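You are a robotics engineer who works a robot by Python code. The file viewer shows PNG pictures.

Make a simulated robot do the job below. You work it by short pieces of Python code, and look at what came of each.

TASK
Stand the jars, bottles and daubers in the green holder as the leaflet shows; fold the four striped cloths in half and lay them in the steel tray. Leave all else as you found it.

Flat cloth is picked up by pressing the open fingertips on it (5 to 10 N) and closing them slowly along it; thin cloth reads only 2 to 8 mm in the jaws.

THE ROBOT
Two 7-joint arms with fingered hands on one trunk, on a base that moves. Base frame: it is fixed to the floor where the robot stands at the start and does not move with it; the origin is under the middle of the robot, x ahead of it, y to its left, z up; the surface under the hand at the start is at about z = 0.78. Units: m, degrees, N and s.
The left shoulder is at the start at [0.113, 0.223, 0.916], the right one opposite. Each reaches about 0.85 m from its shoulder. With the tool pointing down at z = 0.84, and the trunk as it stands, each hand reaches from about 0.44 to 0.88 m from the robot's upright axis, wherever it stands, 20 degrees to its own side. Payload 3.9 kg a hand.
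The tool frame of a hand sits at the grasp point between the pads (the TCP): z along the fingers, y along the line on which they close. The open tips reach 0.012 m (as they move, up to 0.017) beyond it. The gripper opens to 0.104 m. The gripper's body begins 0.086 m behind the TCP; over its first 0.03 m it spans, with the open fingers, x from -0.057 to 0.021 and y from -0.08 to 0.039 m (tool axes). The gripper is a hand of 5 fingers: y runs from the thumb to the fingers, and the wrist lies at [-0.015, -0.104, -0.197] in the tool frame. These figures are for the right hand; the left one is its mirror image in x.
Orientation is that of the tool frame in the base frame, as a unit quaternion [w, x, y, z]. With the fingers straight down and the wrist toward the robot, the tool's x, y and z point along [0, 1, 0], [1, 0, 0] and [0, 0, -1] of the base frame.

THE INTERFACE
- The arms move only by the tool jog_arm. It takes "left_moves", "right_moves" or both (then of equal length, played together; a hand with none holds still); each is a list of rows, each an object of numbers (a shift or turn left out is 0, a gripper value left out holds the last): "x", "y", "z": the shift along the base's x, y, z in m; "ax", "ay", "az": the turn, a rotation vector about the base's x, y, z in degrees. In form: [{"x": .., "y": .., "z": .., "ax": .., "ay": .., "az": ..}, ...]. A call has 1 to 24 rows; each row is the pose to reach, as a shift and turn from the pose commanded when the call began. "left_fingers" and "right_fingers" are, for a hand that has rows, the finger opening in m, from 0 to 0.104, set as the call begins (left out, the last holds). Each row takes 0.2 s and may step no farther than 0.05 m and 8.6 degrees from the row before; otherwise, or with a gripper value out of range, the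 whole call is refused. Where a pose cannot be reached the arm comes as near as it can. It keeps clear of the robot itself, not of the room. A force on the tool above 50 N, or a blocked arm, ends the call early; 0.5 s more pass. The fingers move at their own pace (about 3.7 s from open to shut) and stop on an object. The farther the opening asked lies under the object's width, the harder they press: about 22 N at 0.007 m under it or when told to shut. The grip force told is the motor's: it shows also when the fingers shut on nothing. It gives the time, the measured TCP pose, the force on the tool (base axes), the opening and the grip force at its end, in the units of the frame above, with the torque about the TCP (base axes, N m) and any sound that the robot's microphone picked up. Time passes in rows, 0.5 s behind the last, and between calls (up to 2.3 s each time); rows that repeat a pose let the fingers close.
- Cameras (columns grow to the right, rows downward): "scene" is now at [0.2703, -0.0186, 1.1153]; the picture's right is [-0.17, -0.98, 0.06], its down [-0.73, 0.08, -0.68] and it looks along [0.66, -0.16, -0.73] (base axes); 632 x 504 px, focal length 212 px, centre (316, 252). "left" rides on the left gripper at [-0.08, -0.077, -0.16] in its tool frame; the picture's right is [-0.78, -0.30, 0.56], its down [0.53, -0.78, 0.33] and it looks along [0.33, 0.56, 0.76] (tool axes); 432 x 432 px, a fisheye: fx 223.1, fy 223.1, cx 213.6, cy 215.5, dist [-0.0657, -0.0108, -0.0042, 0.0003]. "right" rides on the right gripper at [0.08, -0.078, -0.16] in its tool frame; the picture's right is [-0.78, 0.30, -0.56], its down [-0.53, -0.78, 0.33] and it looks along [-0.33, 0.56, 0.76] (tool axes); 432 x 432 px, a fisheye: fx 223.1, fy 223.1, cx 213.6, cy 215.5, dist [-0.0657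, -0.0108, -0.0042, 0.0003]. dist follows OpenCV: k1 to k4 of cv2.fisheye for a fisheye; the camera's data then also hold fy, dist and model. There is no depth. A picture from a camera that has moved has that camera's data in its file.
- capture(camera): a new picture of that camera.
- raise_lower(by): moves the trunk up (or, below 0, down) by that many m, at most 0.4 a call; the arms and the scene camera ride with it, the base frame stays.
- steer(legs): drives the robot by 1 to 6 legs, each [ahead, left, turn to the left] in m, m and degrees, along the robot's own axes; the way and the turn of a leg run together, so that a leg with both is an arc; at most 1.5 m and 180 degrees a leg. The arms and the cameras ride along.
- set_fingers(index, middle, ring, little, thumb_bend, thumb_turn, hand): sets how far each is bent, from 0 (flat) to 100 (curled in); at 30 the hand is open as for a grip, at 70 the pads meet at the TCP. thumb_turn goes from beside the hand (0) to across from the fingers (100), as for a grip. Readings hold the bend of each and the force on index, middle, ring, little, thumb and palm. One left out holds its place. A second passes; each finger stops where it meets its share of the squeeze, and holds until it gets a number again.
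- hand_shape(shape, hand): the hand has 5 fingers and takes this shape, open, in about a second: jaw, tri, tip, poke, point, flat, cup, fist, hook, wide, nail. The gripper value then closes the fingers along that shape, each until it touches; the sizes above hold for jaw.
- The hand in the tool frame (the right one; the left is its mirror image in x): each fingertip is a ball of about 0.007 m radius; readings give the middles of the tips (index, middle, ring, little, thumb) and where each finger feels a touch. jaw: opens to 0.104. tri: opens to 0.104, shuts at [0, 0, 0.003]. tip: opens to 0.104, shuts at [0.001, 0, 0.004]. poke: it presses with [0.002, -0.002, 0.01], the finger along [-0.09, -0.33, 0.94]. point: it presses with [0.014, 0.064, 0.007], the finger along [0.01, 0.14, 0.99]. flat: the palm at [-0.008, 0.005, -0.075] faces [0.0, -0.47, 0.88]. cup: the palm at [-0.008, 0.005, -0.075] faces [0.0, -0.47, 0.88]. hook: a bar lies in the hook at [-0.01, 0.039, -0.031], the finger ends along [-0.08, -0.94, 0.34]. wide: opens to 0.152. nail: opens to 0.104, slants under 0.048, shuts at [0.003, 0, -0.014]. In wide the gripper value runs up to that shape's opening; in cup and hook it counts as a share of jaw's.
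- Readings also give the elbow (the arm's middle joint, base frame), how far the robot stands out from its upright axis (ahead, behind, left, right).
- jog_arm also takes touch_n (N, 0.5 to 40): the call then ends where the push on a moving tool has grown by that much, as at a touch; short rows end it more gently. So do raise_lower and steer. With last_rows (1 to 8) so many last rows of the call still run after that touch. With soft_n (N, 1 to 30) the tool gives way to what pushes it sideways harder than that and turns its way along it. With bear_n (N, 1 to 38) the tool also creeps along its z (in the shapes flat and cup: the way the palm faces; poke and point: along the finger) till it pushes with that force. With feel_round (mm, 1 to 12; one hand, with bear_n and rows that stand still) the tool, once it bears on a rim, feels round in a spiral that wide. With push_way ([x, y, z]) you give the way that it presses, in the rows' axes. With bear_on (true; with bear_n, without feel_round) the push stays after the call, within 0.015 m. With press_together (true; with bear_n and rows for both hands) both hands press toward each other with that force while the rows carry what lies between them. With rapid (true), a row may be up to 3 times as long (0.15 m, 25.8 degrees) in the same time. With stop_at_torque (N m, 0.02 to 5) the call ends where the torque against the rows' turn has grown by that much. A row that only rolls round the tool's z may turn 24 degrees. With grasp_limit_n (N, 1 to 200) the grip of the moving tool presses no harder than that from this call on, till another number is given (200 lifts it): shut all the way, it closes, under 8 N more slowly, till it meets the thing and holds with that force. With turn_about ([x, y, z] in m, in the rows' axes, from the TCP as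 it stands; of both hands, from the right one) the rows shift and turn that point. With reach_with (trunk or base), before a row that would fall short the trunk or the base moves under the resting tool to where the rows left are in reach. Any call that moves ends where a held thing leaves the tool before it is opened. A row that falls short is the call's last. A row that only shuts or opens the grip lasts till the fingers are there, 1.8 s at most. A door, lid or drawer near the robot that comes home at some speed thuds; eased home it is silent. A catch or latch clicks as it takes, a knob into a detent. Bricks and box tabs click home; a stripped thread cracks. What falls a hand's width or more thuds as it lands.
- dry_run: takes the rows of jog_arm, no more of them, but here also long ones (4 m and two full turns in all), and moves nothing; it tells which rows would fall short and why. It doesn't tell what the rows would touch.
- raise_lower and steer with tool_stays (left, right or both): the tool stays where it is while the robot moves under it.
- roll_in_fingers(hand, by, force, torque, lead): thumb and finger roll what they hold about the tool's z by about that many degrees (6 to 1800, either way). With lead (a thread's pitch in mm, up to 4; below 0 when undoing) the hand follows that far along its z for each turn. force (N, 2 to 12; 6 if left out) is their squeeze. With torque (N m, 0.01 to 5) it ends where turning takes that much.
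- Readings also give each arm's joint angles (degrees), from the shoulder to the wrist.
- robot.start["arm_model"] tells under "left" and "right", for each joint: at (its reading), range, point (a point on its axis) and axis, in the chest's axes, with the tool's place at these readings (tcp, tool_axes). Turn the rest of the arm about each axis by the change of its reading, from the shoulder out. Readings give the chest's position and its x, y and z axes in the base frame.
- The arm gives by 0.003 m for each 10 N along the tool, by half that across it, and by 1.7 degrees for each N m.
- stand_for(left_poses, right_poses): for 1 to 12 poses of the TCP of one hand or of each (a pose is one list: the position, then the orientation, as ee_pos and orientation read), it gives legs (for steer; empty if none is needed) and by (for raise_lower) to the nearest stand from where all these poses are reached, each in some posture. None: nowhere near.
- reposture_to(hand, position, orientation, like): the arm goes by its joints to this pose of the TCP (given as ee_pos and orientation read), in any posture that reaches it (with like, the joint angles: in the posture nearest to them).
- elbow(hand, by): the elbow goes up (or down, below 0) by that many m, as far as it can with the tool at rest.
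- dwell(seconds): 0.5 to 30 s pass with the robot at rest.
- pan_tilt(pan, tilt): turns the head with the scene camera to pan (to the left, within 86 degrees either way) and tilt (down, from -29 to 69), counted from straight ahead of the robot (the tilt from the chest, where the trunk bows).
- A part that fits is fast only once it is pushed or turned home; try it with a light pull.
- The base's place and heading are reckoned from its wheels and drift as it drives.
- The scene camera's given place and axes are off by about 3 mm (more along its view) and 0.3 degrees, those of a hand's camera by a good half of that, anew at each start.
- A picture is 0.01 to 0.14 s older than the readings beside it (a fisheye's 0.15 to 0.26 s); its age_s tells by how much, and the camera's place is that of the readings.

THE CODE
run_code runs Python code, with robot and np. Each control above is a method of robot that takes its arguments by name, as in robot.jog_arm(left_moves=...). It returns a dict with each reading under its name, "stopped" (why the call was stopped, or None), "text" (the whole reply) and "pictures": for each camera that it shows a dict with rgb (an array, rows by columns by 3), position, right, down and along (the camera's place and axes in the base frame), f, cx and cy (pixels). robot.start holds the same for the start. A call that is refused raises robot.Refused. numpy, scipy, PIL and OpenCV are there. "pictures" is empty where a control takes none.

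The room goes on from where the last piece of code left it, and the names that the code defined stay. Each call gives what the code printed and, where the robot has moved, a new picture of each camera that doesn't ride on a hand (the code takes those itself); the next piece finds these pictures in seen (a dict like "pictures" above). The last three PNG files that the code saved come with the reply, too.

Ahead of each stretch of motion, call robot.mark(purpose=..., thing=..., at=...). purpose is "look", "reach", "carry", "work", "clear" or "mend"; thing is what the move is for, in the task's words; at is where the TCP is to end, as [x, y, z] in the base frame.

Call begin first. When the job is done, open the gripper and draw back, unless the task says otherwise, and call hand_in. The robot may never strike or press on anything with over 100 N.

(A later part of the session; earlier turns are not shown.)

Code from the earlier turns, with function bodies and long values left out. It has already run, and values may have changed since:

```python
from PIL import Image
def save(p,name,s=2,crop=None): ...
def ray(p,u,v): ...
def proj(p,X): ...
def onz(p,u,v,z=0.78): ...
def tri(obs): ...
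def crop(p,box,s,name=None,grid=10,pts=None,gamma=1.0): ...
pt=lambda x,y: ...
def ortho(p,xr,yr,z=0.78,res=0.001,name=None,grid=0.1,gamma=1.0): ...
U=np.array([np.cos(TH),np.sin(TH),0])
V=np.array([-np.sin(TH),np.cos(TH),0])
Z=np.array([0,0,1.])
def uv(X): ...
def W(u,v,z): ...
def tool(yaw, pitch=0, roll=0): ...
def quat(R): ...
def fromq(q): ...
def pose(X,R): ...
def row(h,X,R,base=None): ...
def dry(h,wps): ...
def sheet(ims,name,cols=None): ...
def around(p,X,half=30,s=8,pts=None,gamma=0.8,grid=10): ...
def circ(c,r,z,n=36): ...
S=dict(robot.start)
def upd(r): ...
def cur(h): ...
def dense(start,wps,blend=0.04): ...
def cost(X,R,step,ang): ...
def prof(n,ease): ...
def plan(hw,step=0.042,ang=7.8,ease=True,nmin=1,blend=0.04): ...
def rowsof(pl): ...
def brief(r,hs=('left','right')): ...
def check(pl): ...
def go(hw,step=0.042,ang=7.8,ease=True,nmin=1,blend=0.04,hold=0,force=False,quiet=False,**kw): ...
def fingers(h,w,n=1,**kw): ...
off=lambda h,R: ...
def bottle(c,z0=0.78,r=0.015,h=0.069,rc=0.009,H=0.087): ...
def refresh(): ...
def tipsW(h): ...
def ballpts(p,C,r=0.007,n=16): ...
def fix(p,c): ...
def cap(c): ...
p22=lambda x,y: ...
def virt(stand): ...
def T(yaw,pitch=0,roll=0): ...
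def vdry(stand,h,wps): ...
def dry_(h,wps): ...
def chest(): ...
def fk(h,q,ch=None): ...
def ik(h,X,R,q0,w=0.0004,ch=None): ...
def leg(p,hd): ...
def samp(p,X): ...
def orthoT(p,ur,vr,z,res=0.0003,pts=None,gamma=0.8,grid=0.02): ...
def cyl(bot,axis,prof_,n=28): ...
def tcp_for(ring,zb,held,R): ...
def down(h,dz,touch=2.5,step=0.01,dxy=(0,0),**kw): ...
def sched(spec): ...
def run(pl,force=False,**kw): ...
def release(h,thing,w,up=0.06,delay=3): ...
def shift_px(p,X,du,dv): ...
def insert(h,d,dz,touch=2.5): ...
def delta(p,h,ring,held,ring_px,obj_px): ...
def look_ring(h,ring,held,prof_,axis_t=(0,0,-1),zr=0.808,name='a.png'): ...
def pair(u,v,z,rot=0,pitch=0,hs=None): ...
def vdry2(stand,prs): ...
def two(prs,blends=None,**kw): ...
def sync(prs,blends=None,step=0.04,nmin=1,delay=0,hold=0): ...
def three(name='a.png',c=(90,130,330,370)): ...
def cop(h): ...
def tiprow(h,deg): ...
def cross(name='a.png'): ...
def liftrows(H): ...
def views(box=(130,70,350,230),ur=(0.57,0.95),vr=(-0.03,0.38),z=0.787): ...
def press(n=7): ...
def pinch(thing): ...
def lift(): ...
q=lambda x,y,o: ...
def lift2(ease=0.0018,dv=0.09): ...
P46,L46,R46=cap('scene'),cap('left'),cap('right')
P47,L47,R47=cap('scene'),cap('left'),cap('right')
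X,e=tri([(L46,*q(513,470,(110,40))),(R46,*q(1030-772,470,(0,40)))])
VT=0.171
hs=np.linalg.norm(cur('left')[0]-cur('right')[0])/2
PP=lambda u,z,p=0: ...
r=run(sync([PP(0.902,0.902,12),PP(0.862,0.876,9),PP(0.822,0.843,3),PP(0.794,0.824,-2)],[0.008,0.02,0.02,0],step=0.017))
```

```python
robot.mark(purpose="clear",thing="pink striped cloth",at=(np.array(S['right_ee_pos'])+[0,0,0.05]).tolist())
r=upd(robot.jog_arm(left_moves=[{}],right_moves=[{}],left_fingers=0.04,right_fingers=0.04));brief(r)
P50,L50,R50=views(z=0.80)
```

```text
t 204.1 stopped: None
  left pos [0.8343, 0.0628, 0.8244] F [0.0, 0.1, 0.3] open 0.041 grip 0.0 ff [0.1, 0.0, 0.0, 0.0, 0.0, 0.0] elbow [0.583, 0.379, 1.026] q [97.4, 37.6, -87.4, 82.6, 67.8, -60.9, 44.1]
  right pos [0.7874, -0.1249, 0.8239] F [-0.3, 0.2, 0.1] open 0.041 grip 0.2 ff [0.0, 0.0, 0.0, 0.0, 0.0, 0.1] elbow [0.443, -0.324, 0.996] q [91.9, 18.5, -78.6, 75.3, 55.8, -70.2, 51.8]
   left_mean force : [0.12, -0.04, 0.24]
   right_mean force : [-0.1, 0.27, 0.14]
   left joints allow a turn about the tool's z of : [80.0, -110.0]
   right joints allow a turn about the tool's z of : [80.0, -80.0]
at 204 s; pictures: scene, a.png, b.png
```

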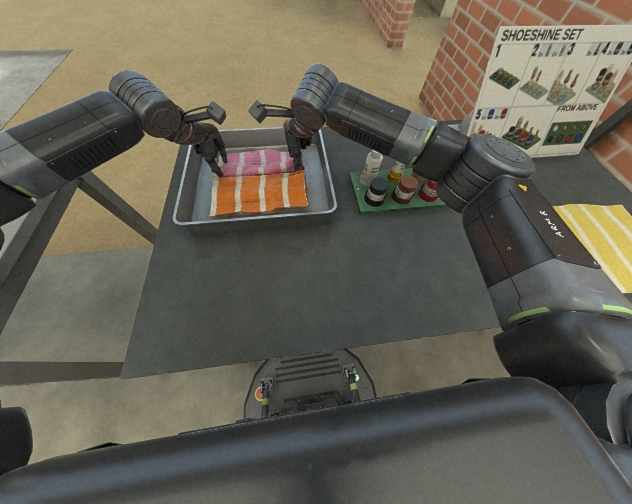

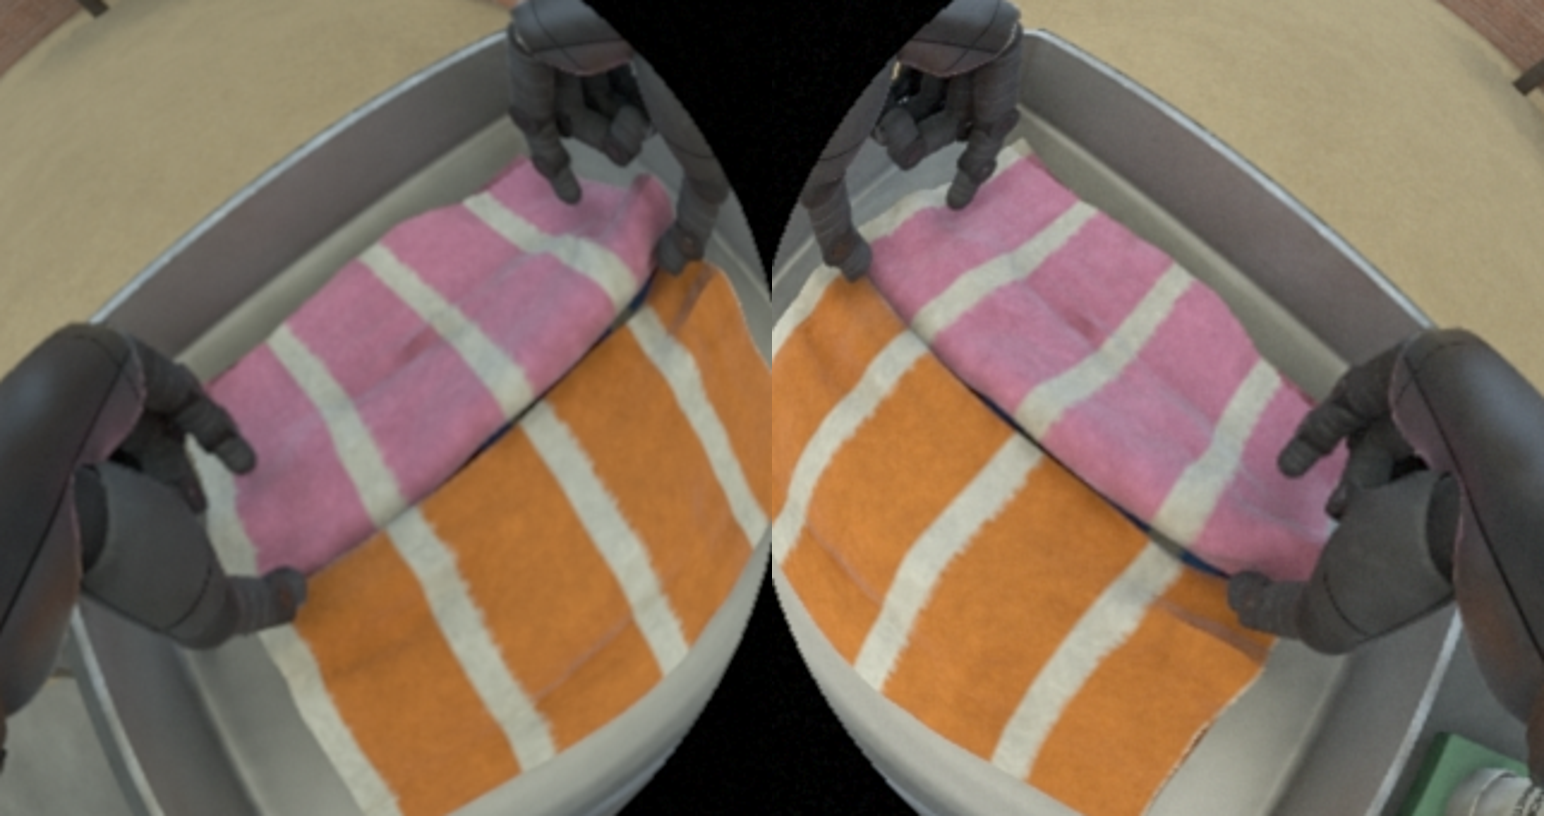

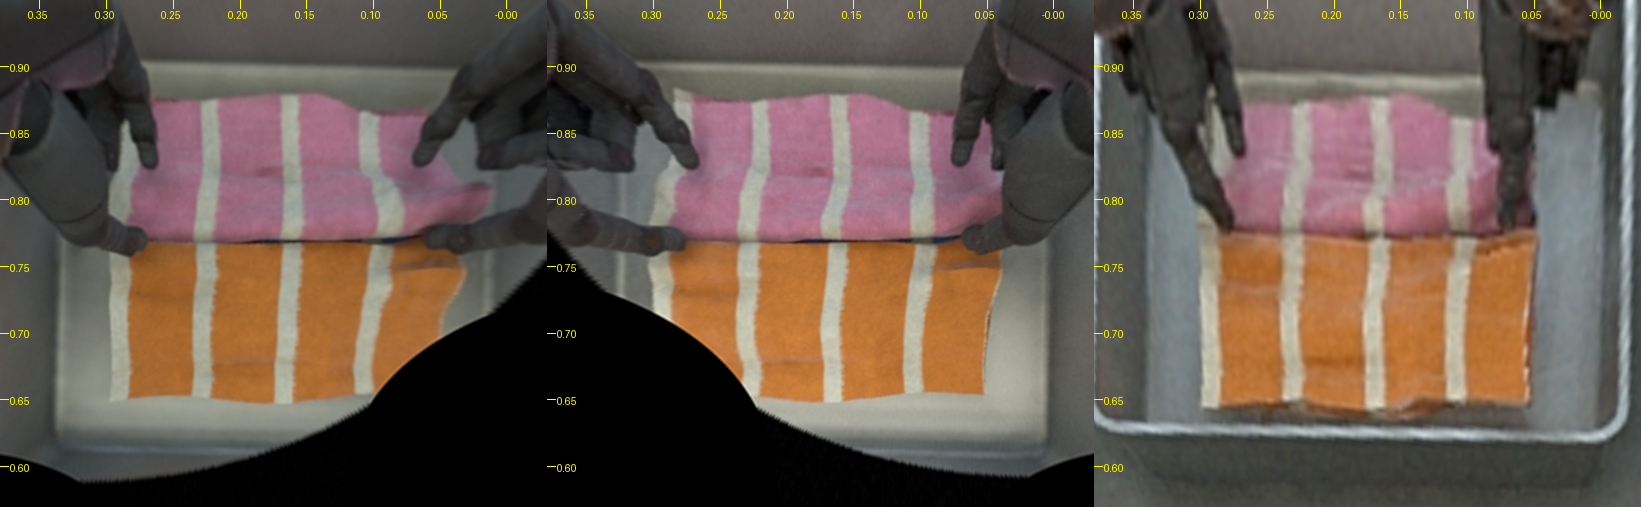

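```python
XL,RL=cur('left');XR,RR_=cur('right')
robot.mark(purpose="work",thing="pink striped cloth",at=(XR-0.042*U+0.008*Z).tolist())
r=run(sched({'left':dict(wps=[(XL-0.003*U+0.008*Z,RL),(XL-0.032*U+0.008*Z,RL),(XL-0.04*U+0.05*Z,RL)],step=0.014,blend=0.005),
          'right':dict(wps=[(XR-0.003*U+0.008*Z,RR_),(XR-0.044*U+0.007*Z,RR_),(XR-0.048*U+0.05*Z,RR_)],step=0.014,blend=0.004)}))
P51,L51,R51=views(z=0.80)
```

```text
t 206.1 stopped: None
  left pos [0.7954, 0.073, 0.874] F [0.0, 0.0, 0.1] open 0.041 grip 0.0 ff [0.0, 0.0, 0.0, 0.1, 0.0, 0.0] elbow [0.573, 0.404, 1.048] q [102.2, 42.5, -85.9, 93.4, 69.6, -67.6, 48.6]
  right pos [0.7412, -0.1131, 0.8742] F [0.0, 0.2, 0.0] open 0.0408 grip 0.0 ff [0.1, 0.0, 0.1, 0.1, 0.1, 0.1] elbow [0.432, -0.346, 1.018] q [95.8, 22.8, -76.8, 88.6, 58.0, -78.7, 58.2]
   left joints allow a turn about the tool's z of : [110.0, -130.0]
   right joints allow a turn about the tool's z of : [100.0, -110.0]
at 206 s; pictures: scene, a.png, b.png
```

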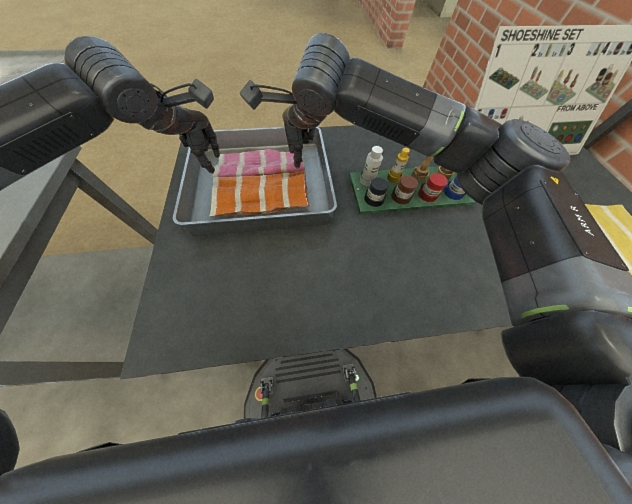

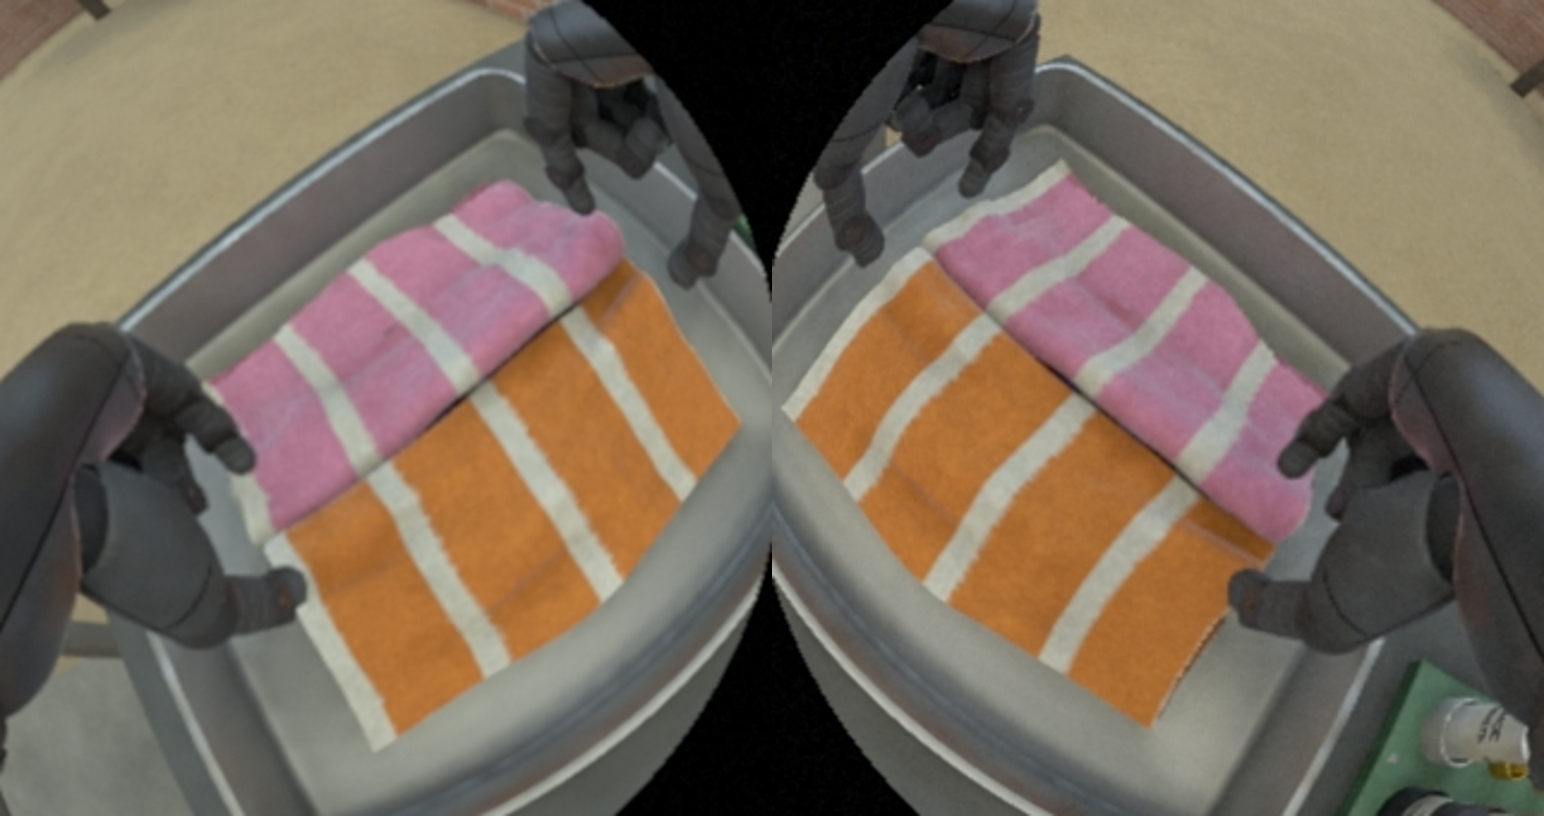

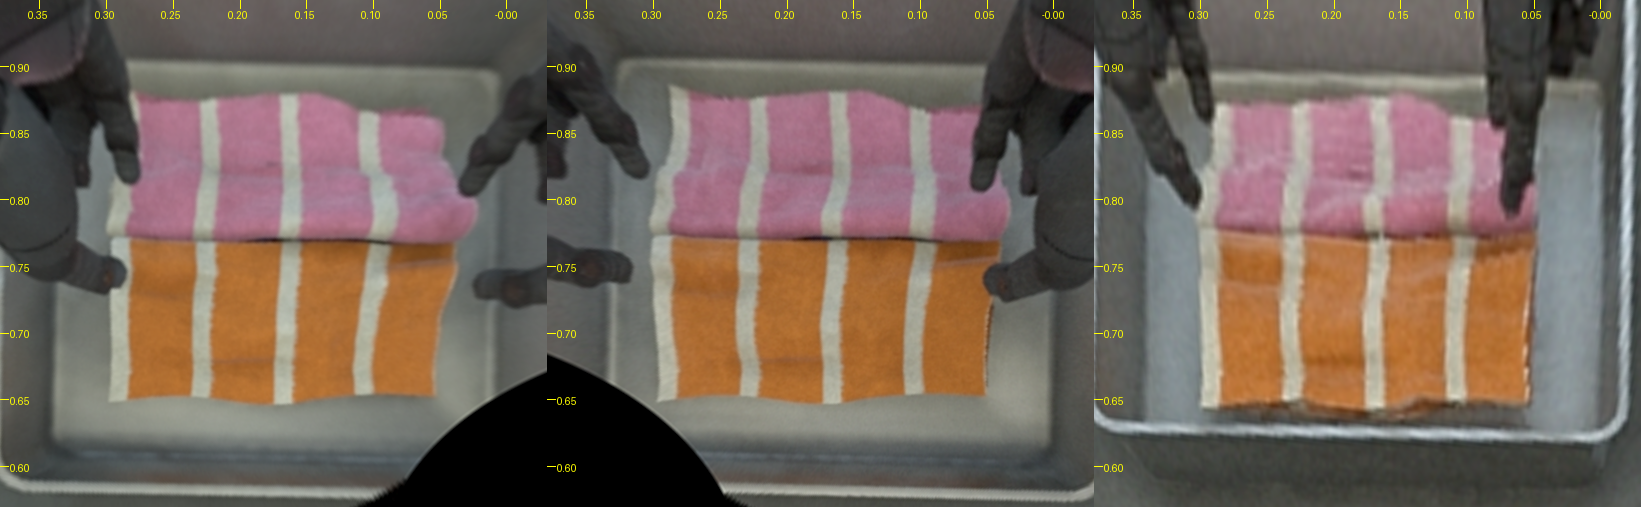

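```python
def stripe_v(p,u,z,v0,half=0.028):
    vs=np.arange(v0-half,v0+half,0.0005);c=samp(p,np.array([W(u,v,z) for v in vs]))
    sat=(c.max(1)-c.min(1))/c.max(1);w=np.clip(1-(sat-sat.min())/(0.55*(np.percentile(sat,85)-sat.min())+1e-6),0,1)
    return (w*vs).sum()/w.sum()
def profile(L,R,v0,us):
    out=[]
    for u in us:
        zs=np.arange(0.78,0.87,0.002);d=np.array([stripe_v(L,u,z,v0)-stripe_v(R,u,z,v0) for z in zs])
        out.append(zs[np.argmin(abs(d))])
    return np.array(out)
us=np.array([0.66,0.68,0.70,0.72,0.74,0.755,0.775,0.785,0.795,0.805,0.82,0.835,0.85,0.86])
print(us)
for v0 in(0.228,0.165,0.10): print(v0,profile(L51,R51,v0,us))
sheet([crop(L51,(270,90,400,190),6,gamma=0.8,grid=0),crop(R51,(30,90,160,190),6,gamma=0.8,grid=0),crop(R51,(160,160,260,290),4.6,gamma=0.8,grid=0),crop(P51,(200,135,320,225),6.5,gamma=0.8,grid=0)],'a.png',2)
```

```text
[0.66  0.68  0.7   0.72  0.74  0.755 0.775 0.785 0.795 0.805 0.82  0.835 0.85  0.86 ]
0.228 [0.798 0.798 0.806 0.808 0.81  0.81  0.808 0.808 0.808 0.808 0.802 0.796 0.794 0.794]
0.165 [0.796 0.798 0.806 0.804 0.802 0.8   0.812 0.814 0.806 0.802 0.794 0.79  0.79  0.792]
0.1 [0.792 0.792 0.798 0.804 0.806 0.8   0.868 0.858 0.814 0.808 0.798 0.79  0.856 0.79 ]
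at 206 s; pictures: a.png
```

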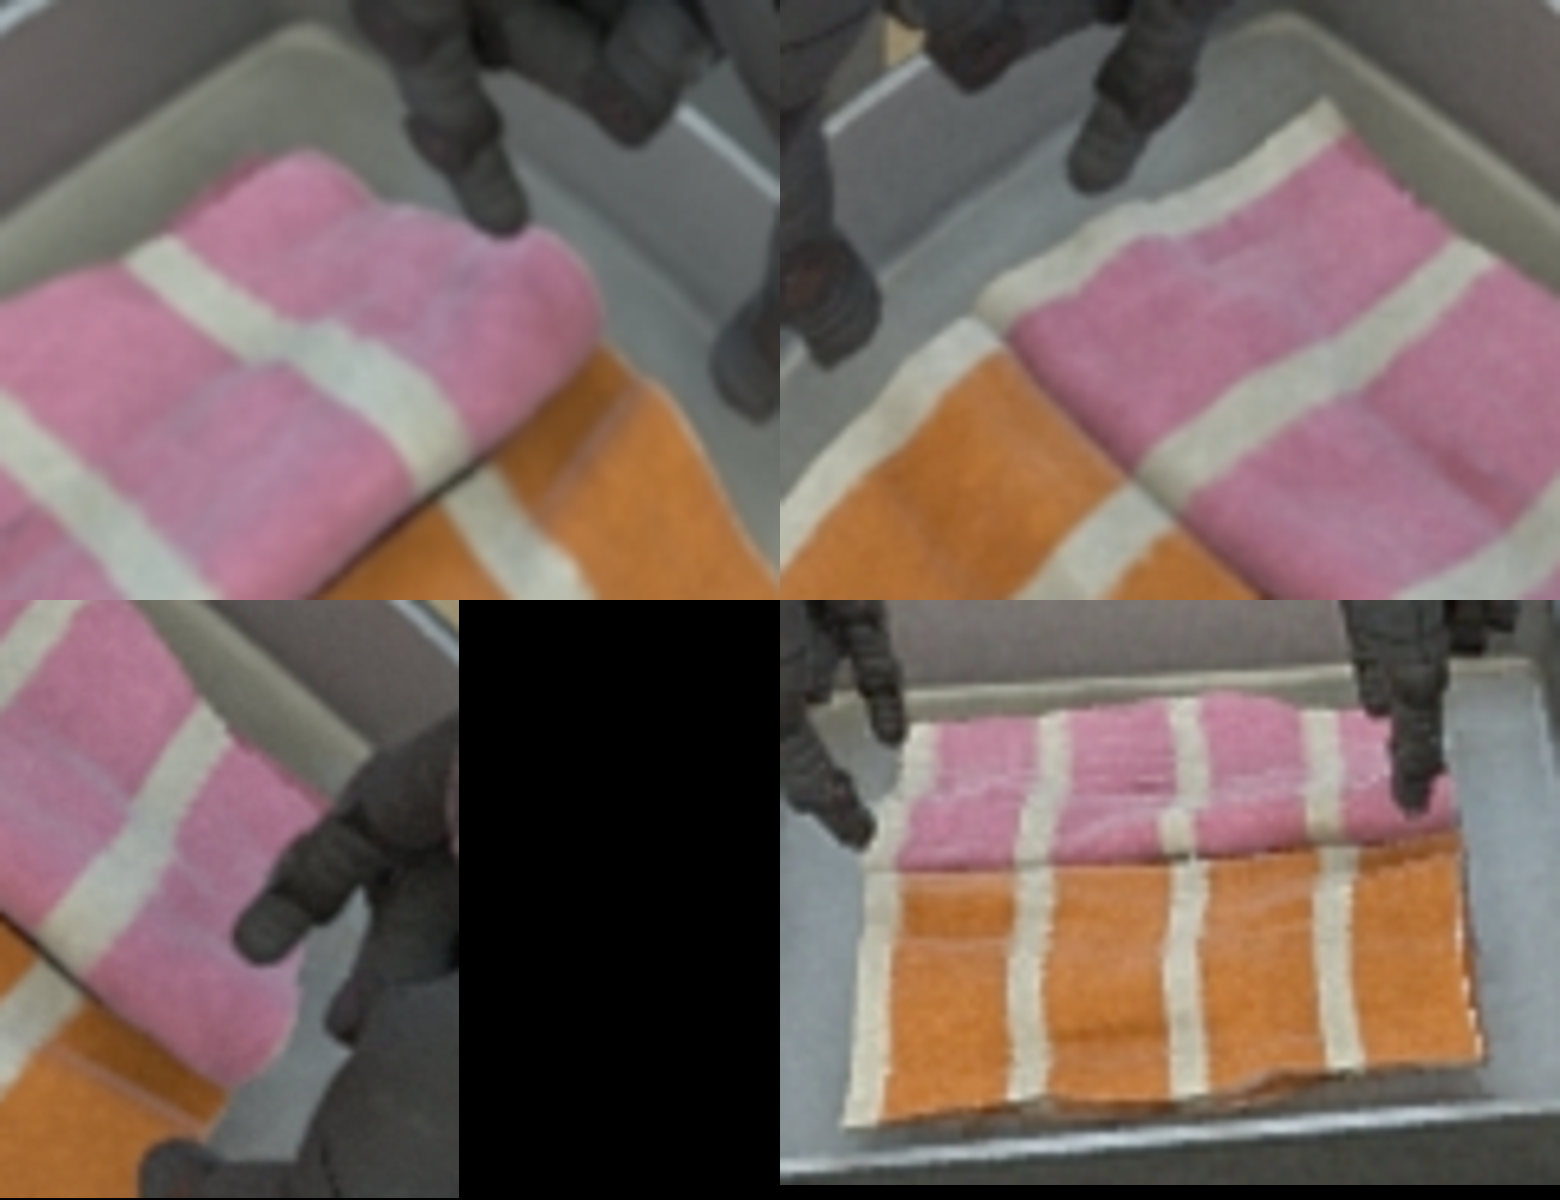

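```python
robot.mark(purpose="reach",thing="yellow striped cloth",at=pair(0.445,-0.695,0.793)['right'][0].tolist())
r=run(sync([pair(0.64,0.12,0.905,-1,-0.3),pair(0.555,-0.034,0.89,-4,-0.3)],[0.06,0]),left_fingers=0.064,right_fingers=0.064)
r=upd(robot.steer(legs=[leg(W(0.03,-0.555,0),-14.3)]));brief(r);print(r['robot x, y, heading'],uv(r['robot x, y, heading'][:2]))
P52,L52,R52=cap('scene'),cap('left'),cap('right')
sheet([orthoT(p,(0.29,0.66),(-0.88,-0.5),0.782,0.0005,grid=0.02,gamma=0.9) for p in(L52,R52)],'b.png')
```

```text
t 209.1 stopped: None
  left pos [0.5613, -0.0764, 0.8905] F [0.1, 0.0, 0.1] open 0.0633 grip 0.0 ff [0.0, 0.0, 0.0, 0.0, 0.0, 0.0] elbow [0.6, 0.275, 1.077] q [106.8, 19.0, -86.7, 121.4, 60.7, -88.6, 92.4]
  right pos [0.4985, -0.2643, 0.8892] F [-0.2, 0.5, 0.4] open 0.062 grip 0.0 ff [0.0, 0.0, 0.1, 0.0, 0.0, 0.1] elbow [0.1849, -0.489, 1.029] q [89.9, 74.3, -67.1, 139.1, 67.7, -78.6, 61.9]
   left joints allow a turn about the tool's z of : [240.0, -110.0]
   right joints allow a turn about the tool's z of : [130.0, -230.0]
t 213.1 stopped: None
  left pos [0.2986, -0.6876, 0.8895] F [0.0, 0.0, 0.1] open 0.0633 grip 0.1 ff [0.0, 0.1, 0.1, 0.1, 0.1, 0.1] elbow [0.335, -0.337, 1.076] q [106.7, 19.2, -86.8, 121.6, 60.6, -88.6, 92.5]
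  right pos [0.2376, -0.8761, 0.8894] F [-0.1, 0.3, 0.5] open 0.062 grip 0.0 ff [0.0, 0.1, 0.0, 0.1, 0.0, 0.0] elbow [-0.074, -1.105, 1.028] q [90.0, 74.1, -67.1, 139.1, 67.6, -78.8, 62.0]
[-0.1046, -0.5445, -14.3] [ 0.0331 -0.5535  0.    ]
at 213 s; pictures: scene, b.png
```

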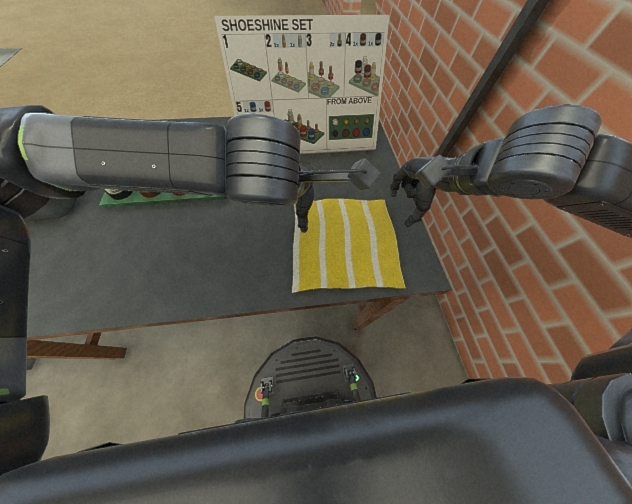

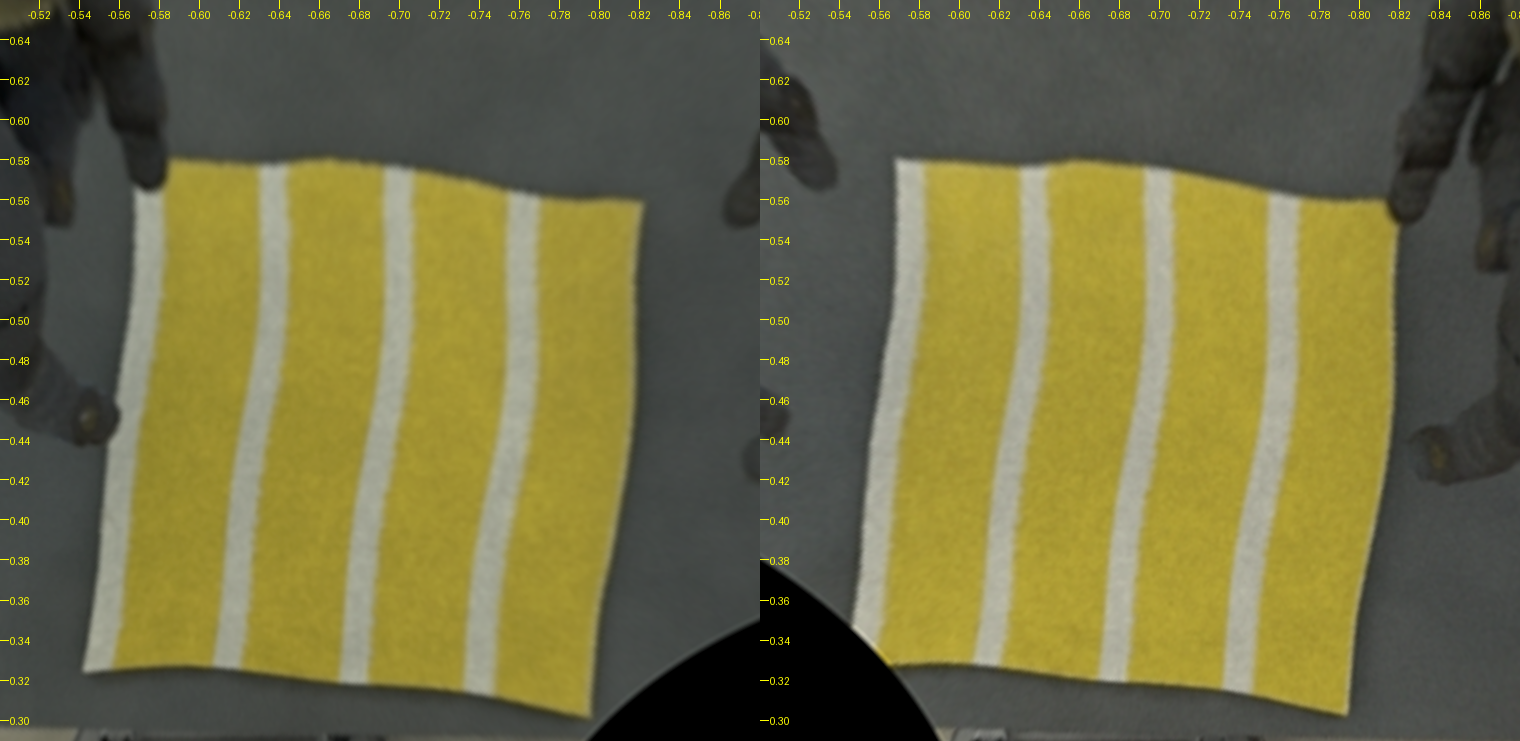

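```python
import inspect
for h in ['left','right']:
    print(h, cur(h))
```

```text
left (array([ 0.2986, -0.6876,  0.8895]), Rotation.from_matrix(array([[ 0.4362,  0.8994, -0.029 ],
                            [ 0.8972, -0.4372, -0.063 ],
                            [-0.0693,  0.0014, -0.9976]])))
right (array([ 0.2376, -0.8761,  0.8894]), Rotation.from_matrix(array([[ 0.1661,  0.9861,  0.0102],
                            [ 0.9835, -0.1664,  0.0715],
                            [ 0.0722, -0.0018, -0.9974]])))
at 213 s; pictures: none, as the robot has not moved
```

```python
P=cap('scene');L=cap('left');R=cap('right')
g=pair(0.4345,-0.687,0.798,-5.5,-0.3)
print(uv(cur('left')[0]),uv(cur('right')[0]),uv(g['left'][0]),uv(g['right'][0]))
print(vdry2(None,[g]))
pts=[g['left'][0]*[1,1,0]+[0,0,0.781],g['right'][0]*[1,1,0]+[0,0,0.781]]
sheet([orthoT(p,(0.28,0.62),(-0.86,-0.52),0.781,0.0006,pts=pts) for p in (P,L,R)],'a.png')
Image.fromarray(P['rgb']).resize((1264,1008)).save('b.png')
print(S['robot x, y, heading'])
```

```text
[ 0.4592 -0.5925  0.8895] [ 0.4466 -0.7903  0.8894] [ 0.444  -0.5885  0.798 ] [ 0.425  -0.7855  0.798 ]
every row is in reach
[-0.1046, -0.5445, -14.3]
at 213 s; pictures: scene, a.png, b.png
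```

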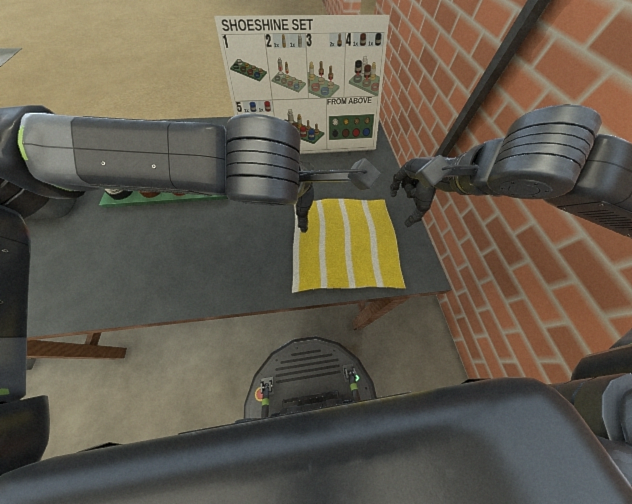

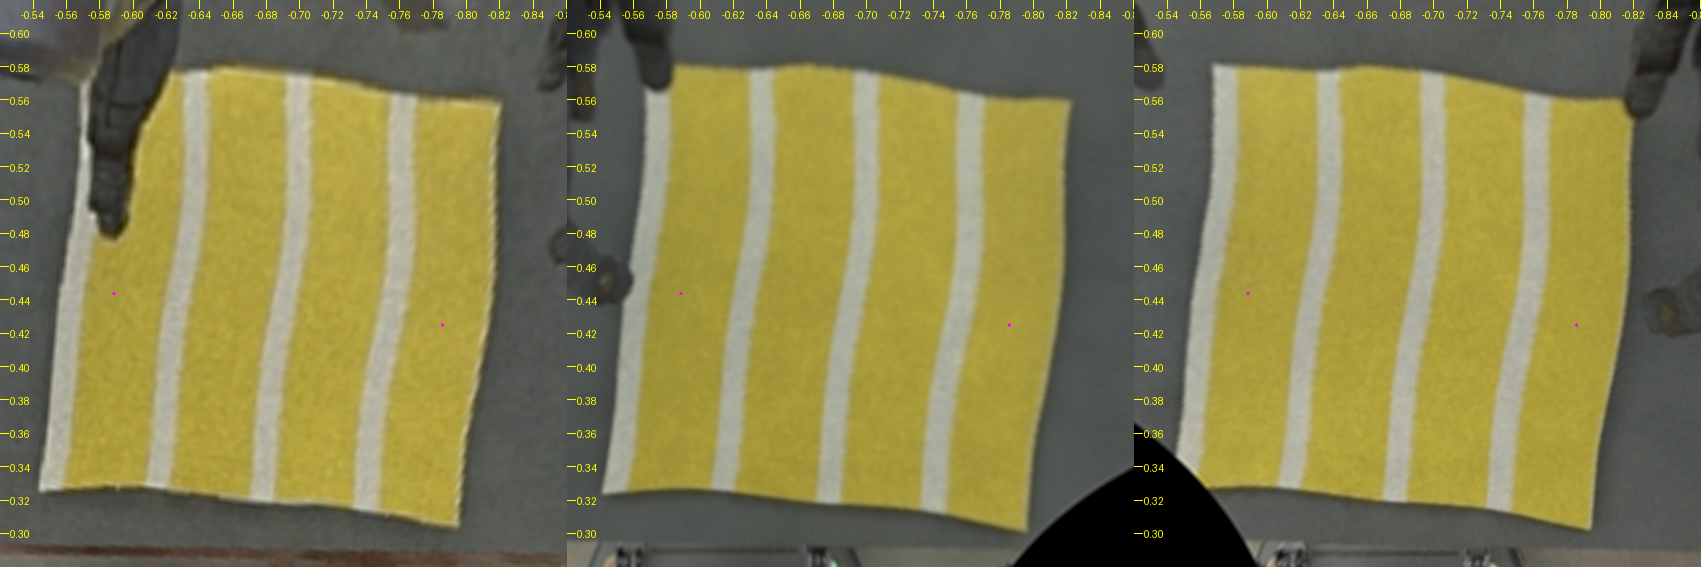

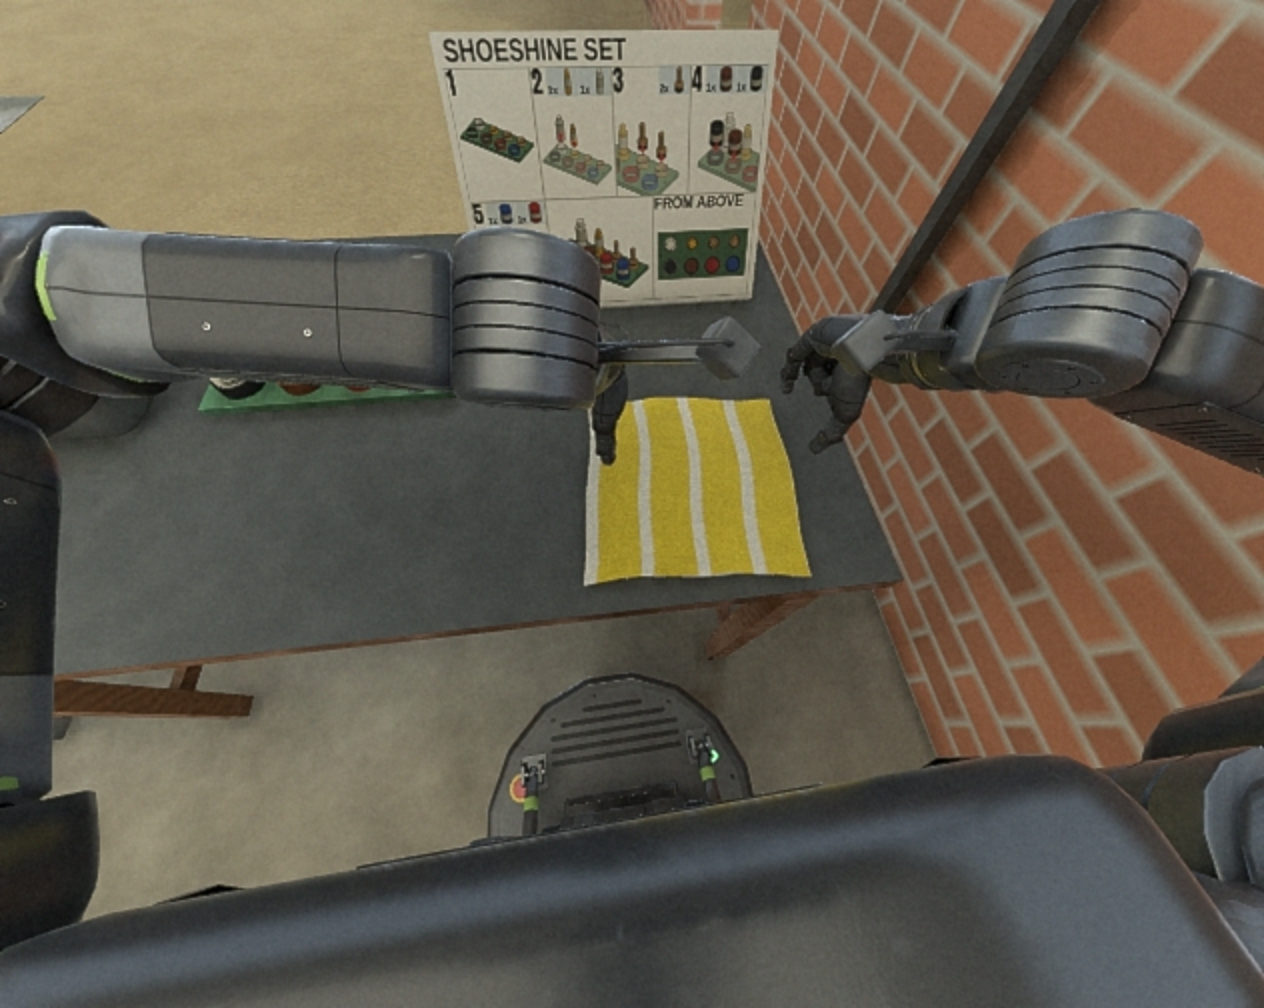

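```python
robot.mark(purpose="reach",thing="yellow striped cloth",at=[float(x) for x in g['right'][0]])
r=run(sync([g],step=0.028))
press()
```

```text
t 214.6 stopped: None
  left pos [0.2839, -0.6802, 0.7979] F [0.1, 0.0, 0.3] open 0.0633 grip 0.0 ff [0.0, 0.0, 0.0, 0.0, 0.0, 0.0] elbow [0.336, -0.334, 1.022] q [97.6, 19.7, -96.4, 124.6, 46.6, -84.5, 96.6]
  right pos [0.217, -0.8668, 0.7977] F [-0.1, 0.0, 0.7] open 0.062 grip 0.0 ff [0.0, 0.0, 0.0, 0.0, 0.0, 0.0] elbow [-0.088, -1.104, 1.002] q [75.6, 75.6, -75.1, 143.8, 46.1, -71.6, 72.0]
   left joints allow a turn about the tool's z of : [240.0, -90.0]
   right joints allow a turn about the tool's z of : [0.0, -240.0]
t 216.2 stopped: None
  left pos [0.2841, -0.6816, 0.7933] F [0.6, 1.4, 7.1] open 0.064 grip 0.1 ff [0.0, 0.0, 0.0, 0.0, 0.0, 0.0] elbow [0.336, -0.336, 1.018] q [96.9, 19.4, -96.8, 124.1, 45.6, -84.3, 96.7]
  right pos [0.2172, -0.8665, 0.7928] F [-1.0, -1.5, 8.2] open 0.0645 grip 0.1 ff [0.1, 0.1, 0.0, 0.0, 0.1, 0.0] elbow [-0.087, -1.103, 1.0] q [74.7, 75.4, -75.5, 143.4, 44.8, -71.1, 72.2]
   left_mean force : [0.49, 0.83, 4.83]
   right_mean force : [-0.41, -0.48, 4.49]
   left joints allow a turn about the tool's z of : [240.0, -90.0]
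   right joints allow a turn about the tool's z of : [0.0, -240.0]
left (array([ 1. , -0.1, -7.2]), array([0.007, 0.001])) 0.064
right (array([-1.1, -0.7, -8.3]), array([-0.006,  0.003])) 0.0645
at 216 s; pictures: scene
```

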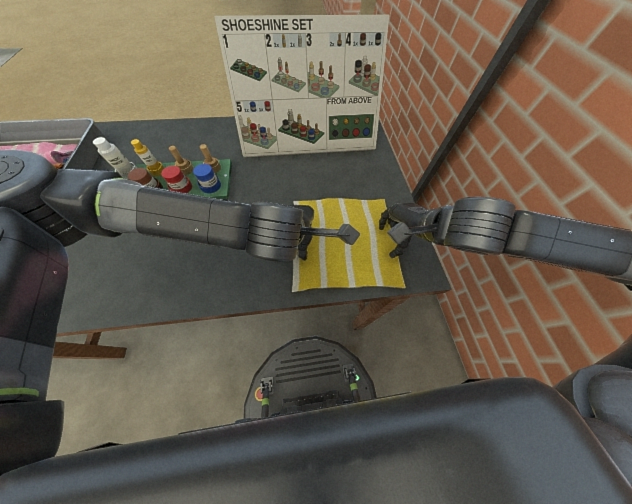

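```python
pinch("yellow striped cloth")
P,L,R=cross()
```

```text
t 219.3 stopped: None
  left pos [0.2835, -0.6821, 0.7921] F [-0.2, -2.2, 7.7] open 0.0123 grip 20.2 ff [0.0, 0.1, 0.0, 0.0, 0.1, 0.1] elbow [0.336, -0.335, 1.016] q [96.6, 19.5, -97.0, 124.2, 45.0, -84.0, 96.8]
  right pos [0.2168, -0.8652, 0.7917] F [-0.3, 2.4, 8.0] open 0.015 grip 20.1 ff [0.0, 0.0, 0.0, 0.0, 0.0, 0.0] elbow [-0.087, -1.103, 0.999] q [74.4, 75.3, -75.5, 143.5, 44.4, -71.0, 72.5]
   left_mean force : [-0.02, -0.55, 6.55]
   right_mean force : [-0.35, 0.28, 6.29]
   left joints allow a turn about the tool's z of : [240.0, -90.0]
   right joints allow a turn about the tool's z of : [0.0, -240.0]
left (array([-2.6,  0.8, -7.5]), array([ 0.   , -0.004])) [-0.0015, 0.0079, 0.002] [-0.0005, -0.0086, 0.001]
right (array([ 2.9, -0.8, -7.8]), array([-0.011, -0.002])) [0.0023, 0.0038, 0.001] [0.0012, -0.0136, 0.0011]
at 219 s; pictures: scene, a.png
```

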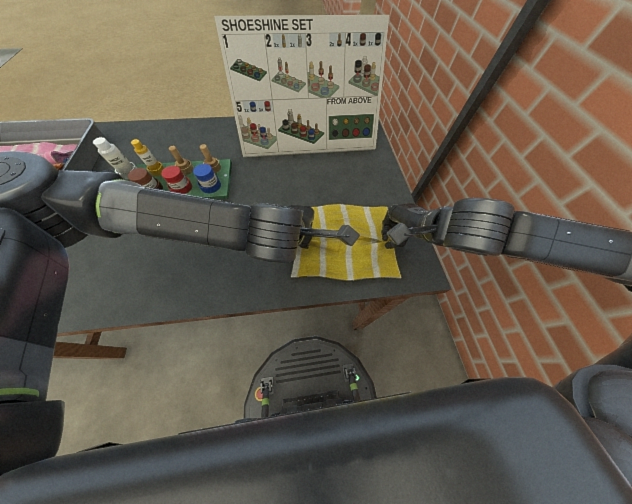

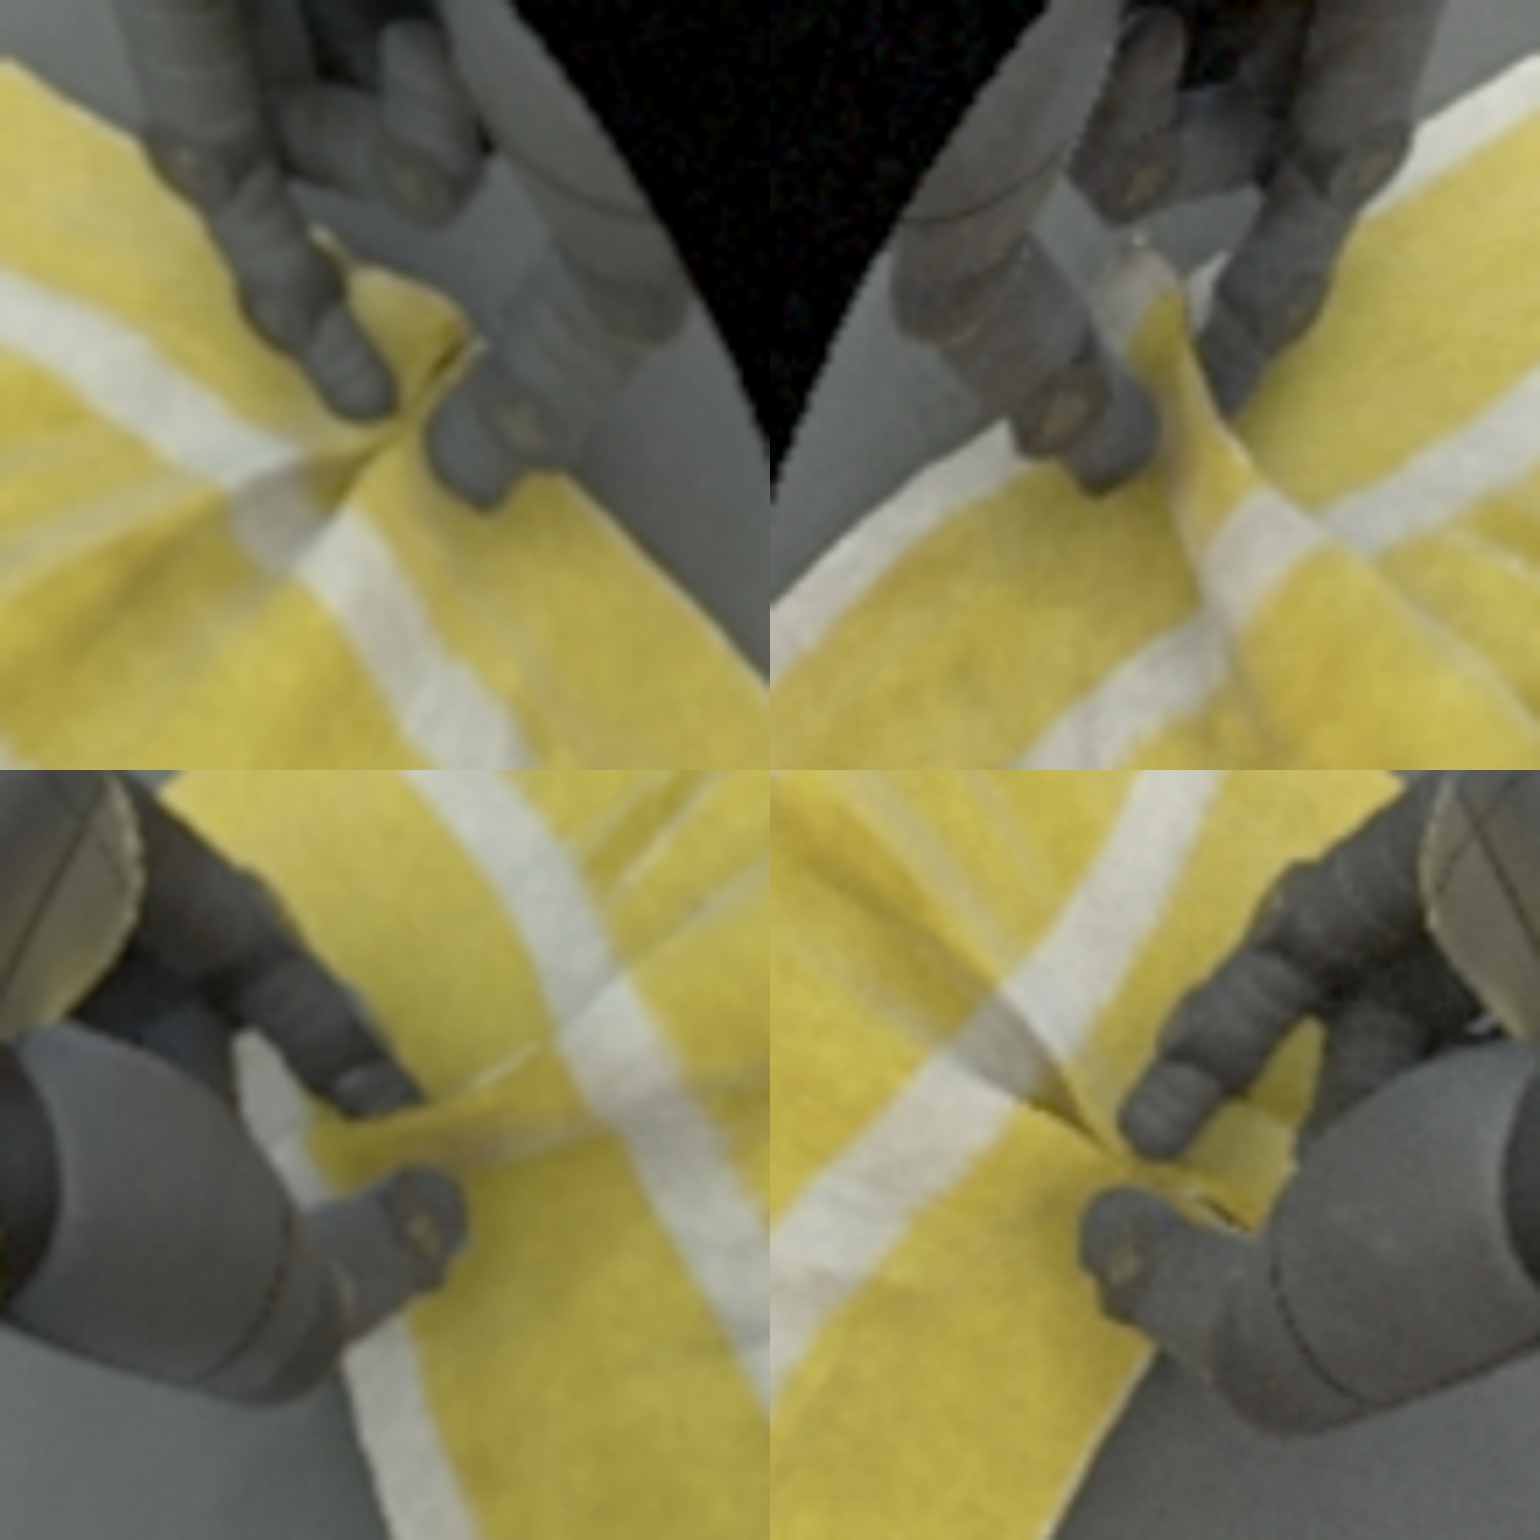

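```python
robot.mark(purpose="work",thing="yellow striped cloth",at=[float(x) for x in cur('right')[0]+U*0.035+V*0.09+Z*0.19])
r=lift2()
P,L,R=cap('scene'),cap('left'),cap('right')
sheet([crop(L,(0,0,432,432),1.8,grid=0,gamma=0.8),crop(R,(0,0,432,432),1.8,grid=0,gamma=0.8)],'a.png')
print(uv(cur('left')[0]),uv(cur('right')[0]))
```

```text
t 220.7 stopped: None
  left pos [0.2834, -0.6828, 0.8245] F [0.1, -0.3, 0.0] open 0.0092 grip 19.7 ff [0.0, 0.0, 0.2, 0.0, 0.1, 0.0] elbow [0.337, -0.336, 1.034] q [99.6, 19.4, -92.8, 124.9, 50.5, -86.6, 95.3]
  right pos [0.2199, -0.8658, 0.816] F [-0.2, 0.4, 0.0] open 0.004 grip 20.0 ff [0.1, 0.0, 0.1, 0.0, 0.0, 0.0] elbow [-0.084, -1.104, 1.005] q [77.8, 75.0, -72.5, 143.9, 50.4, -74.1, 70.9]
   right hand out of reach, approached as far as the arm can : row 4 (row 4: joint 4 at its end (1 is at the shoulder); short by 0.009 m and 0.0 degrees)
   left joints allow a turn about the tool's z of : [240.0, -90.0]
   right joints allow a turn about the tool's z of : [0.0, -240.0]
[ 0.4433 -0.5916  0.8245] [ 0.4269 -0.7847  0.816 ]
at 221 s; pictures: scene, a.png
```

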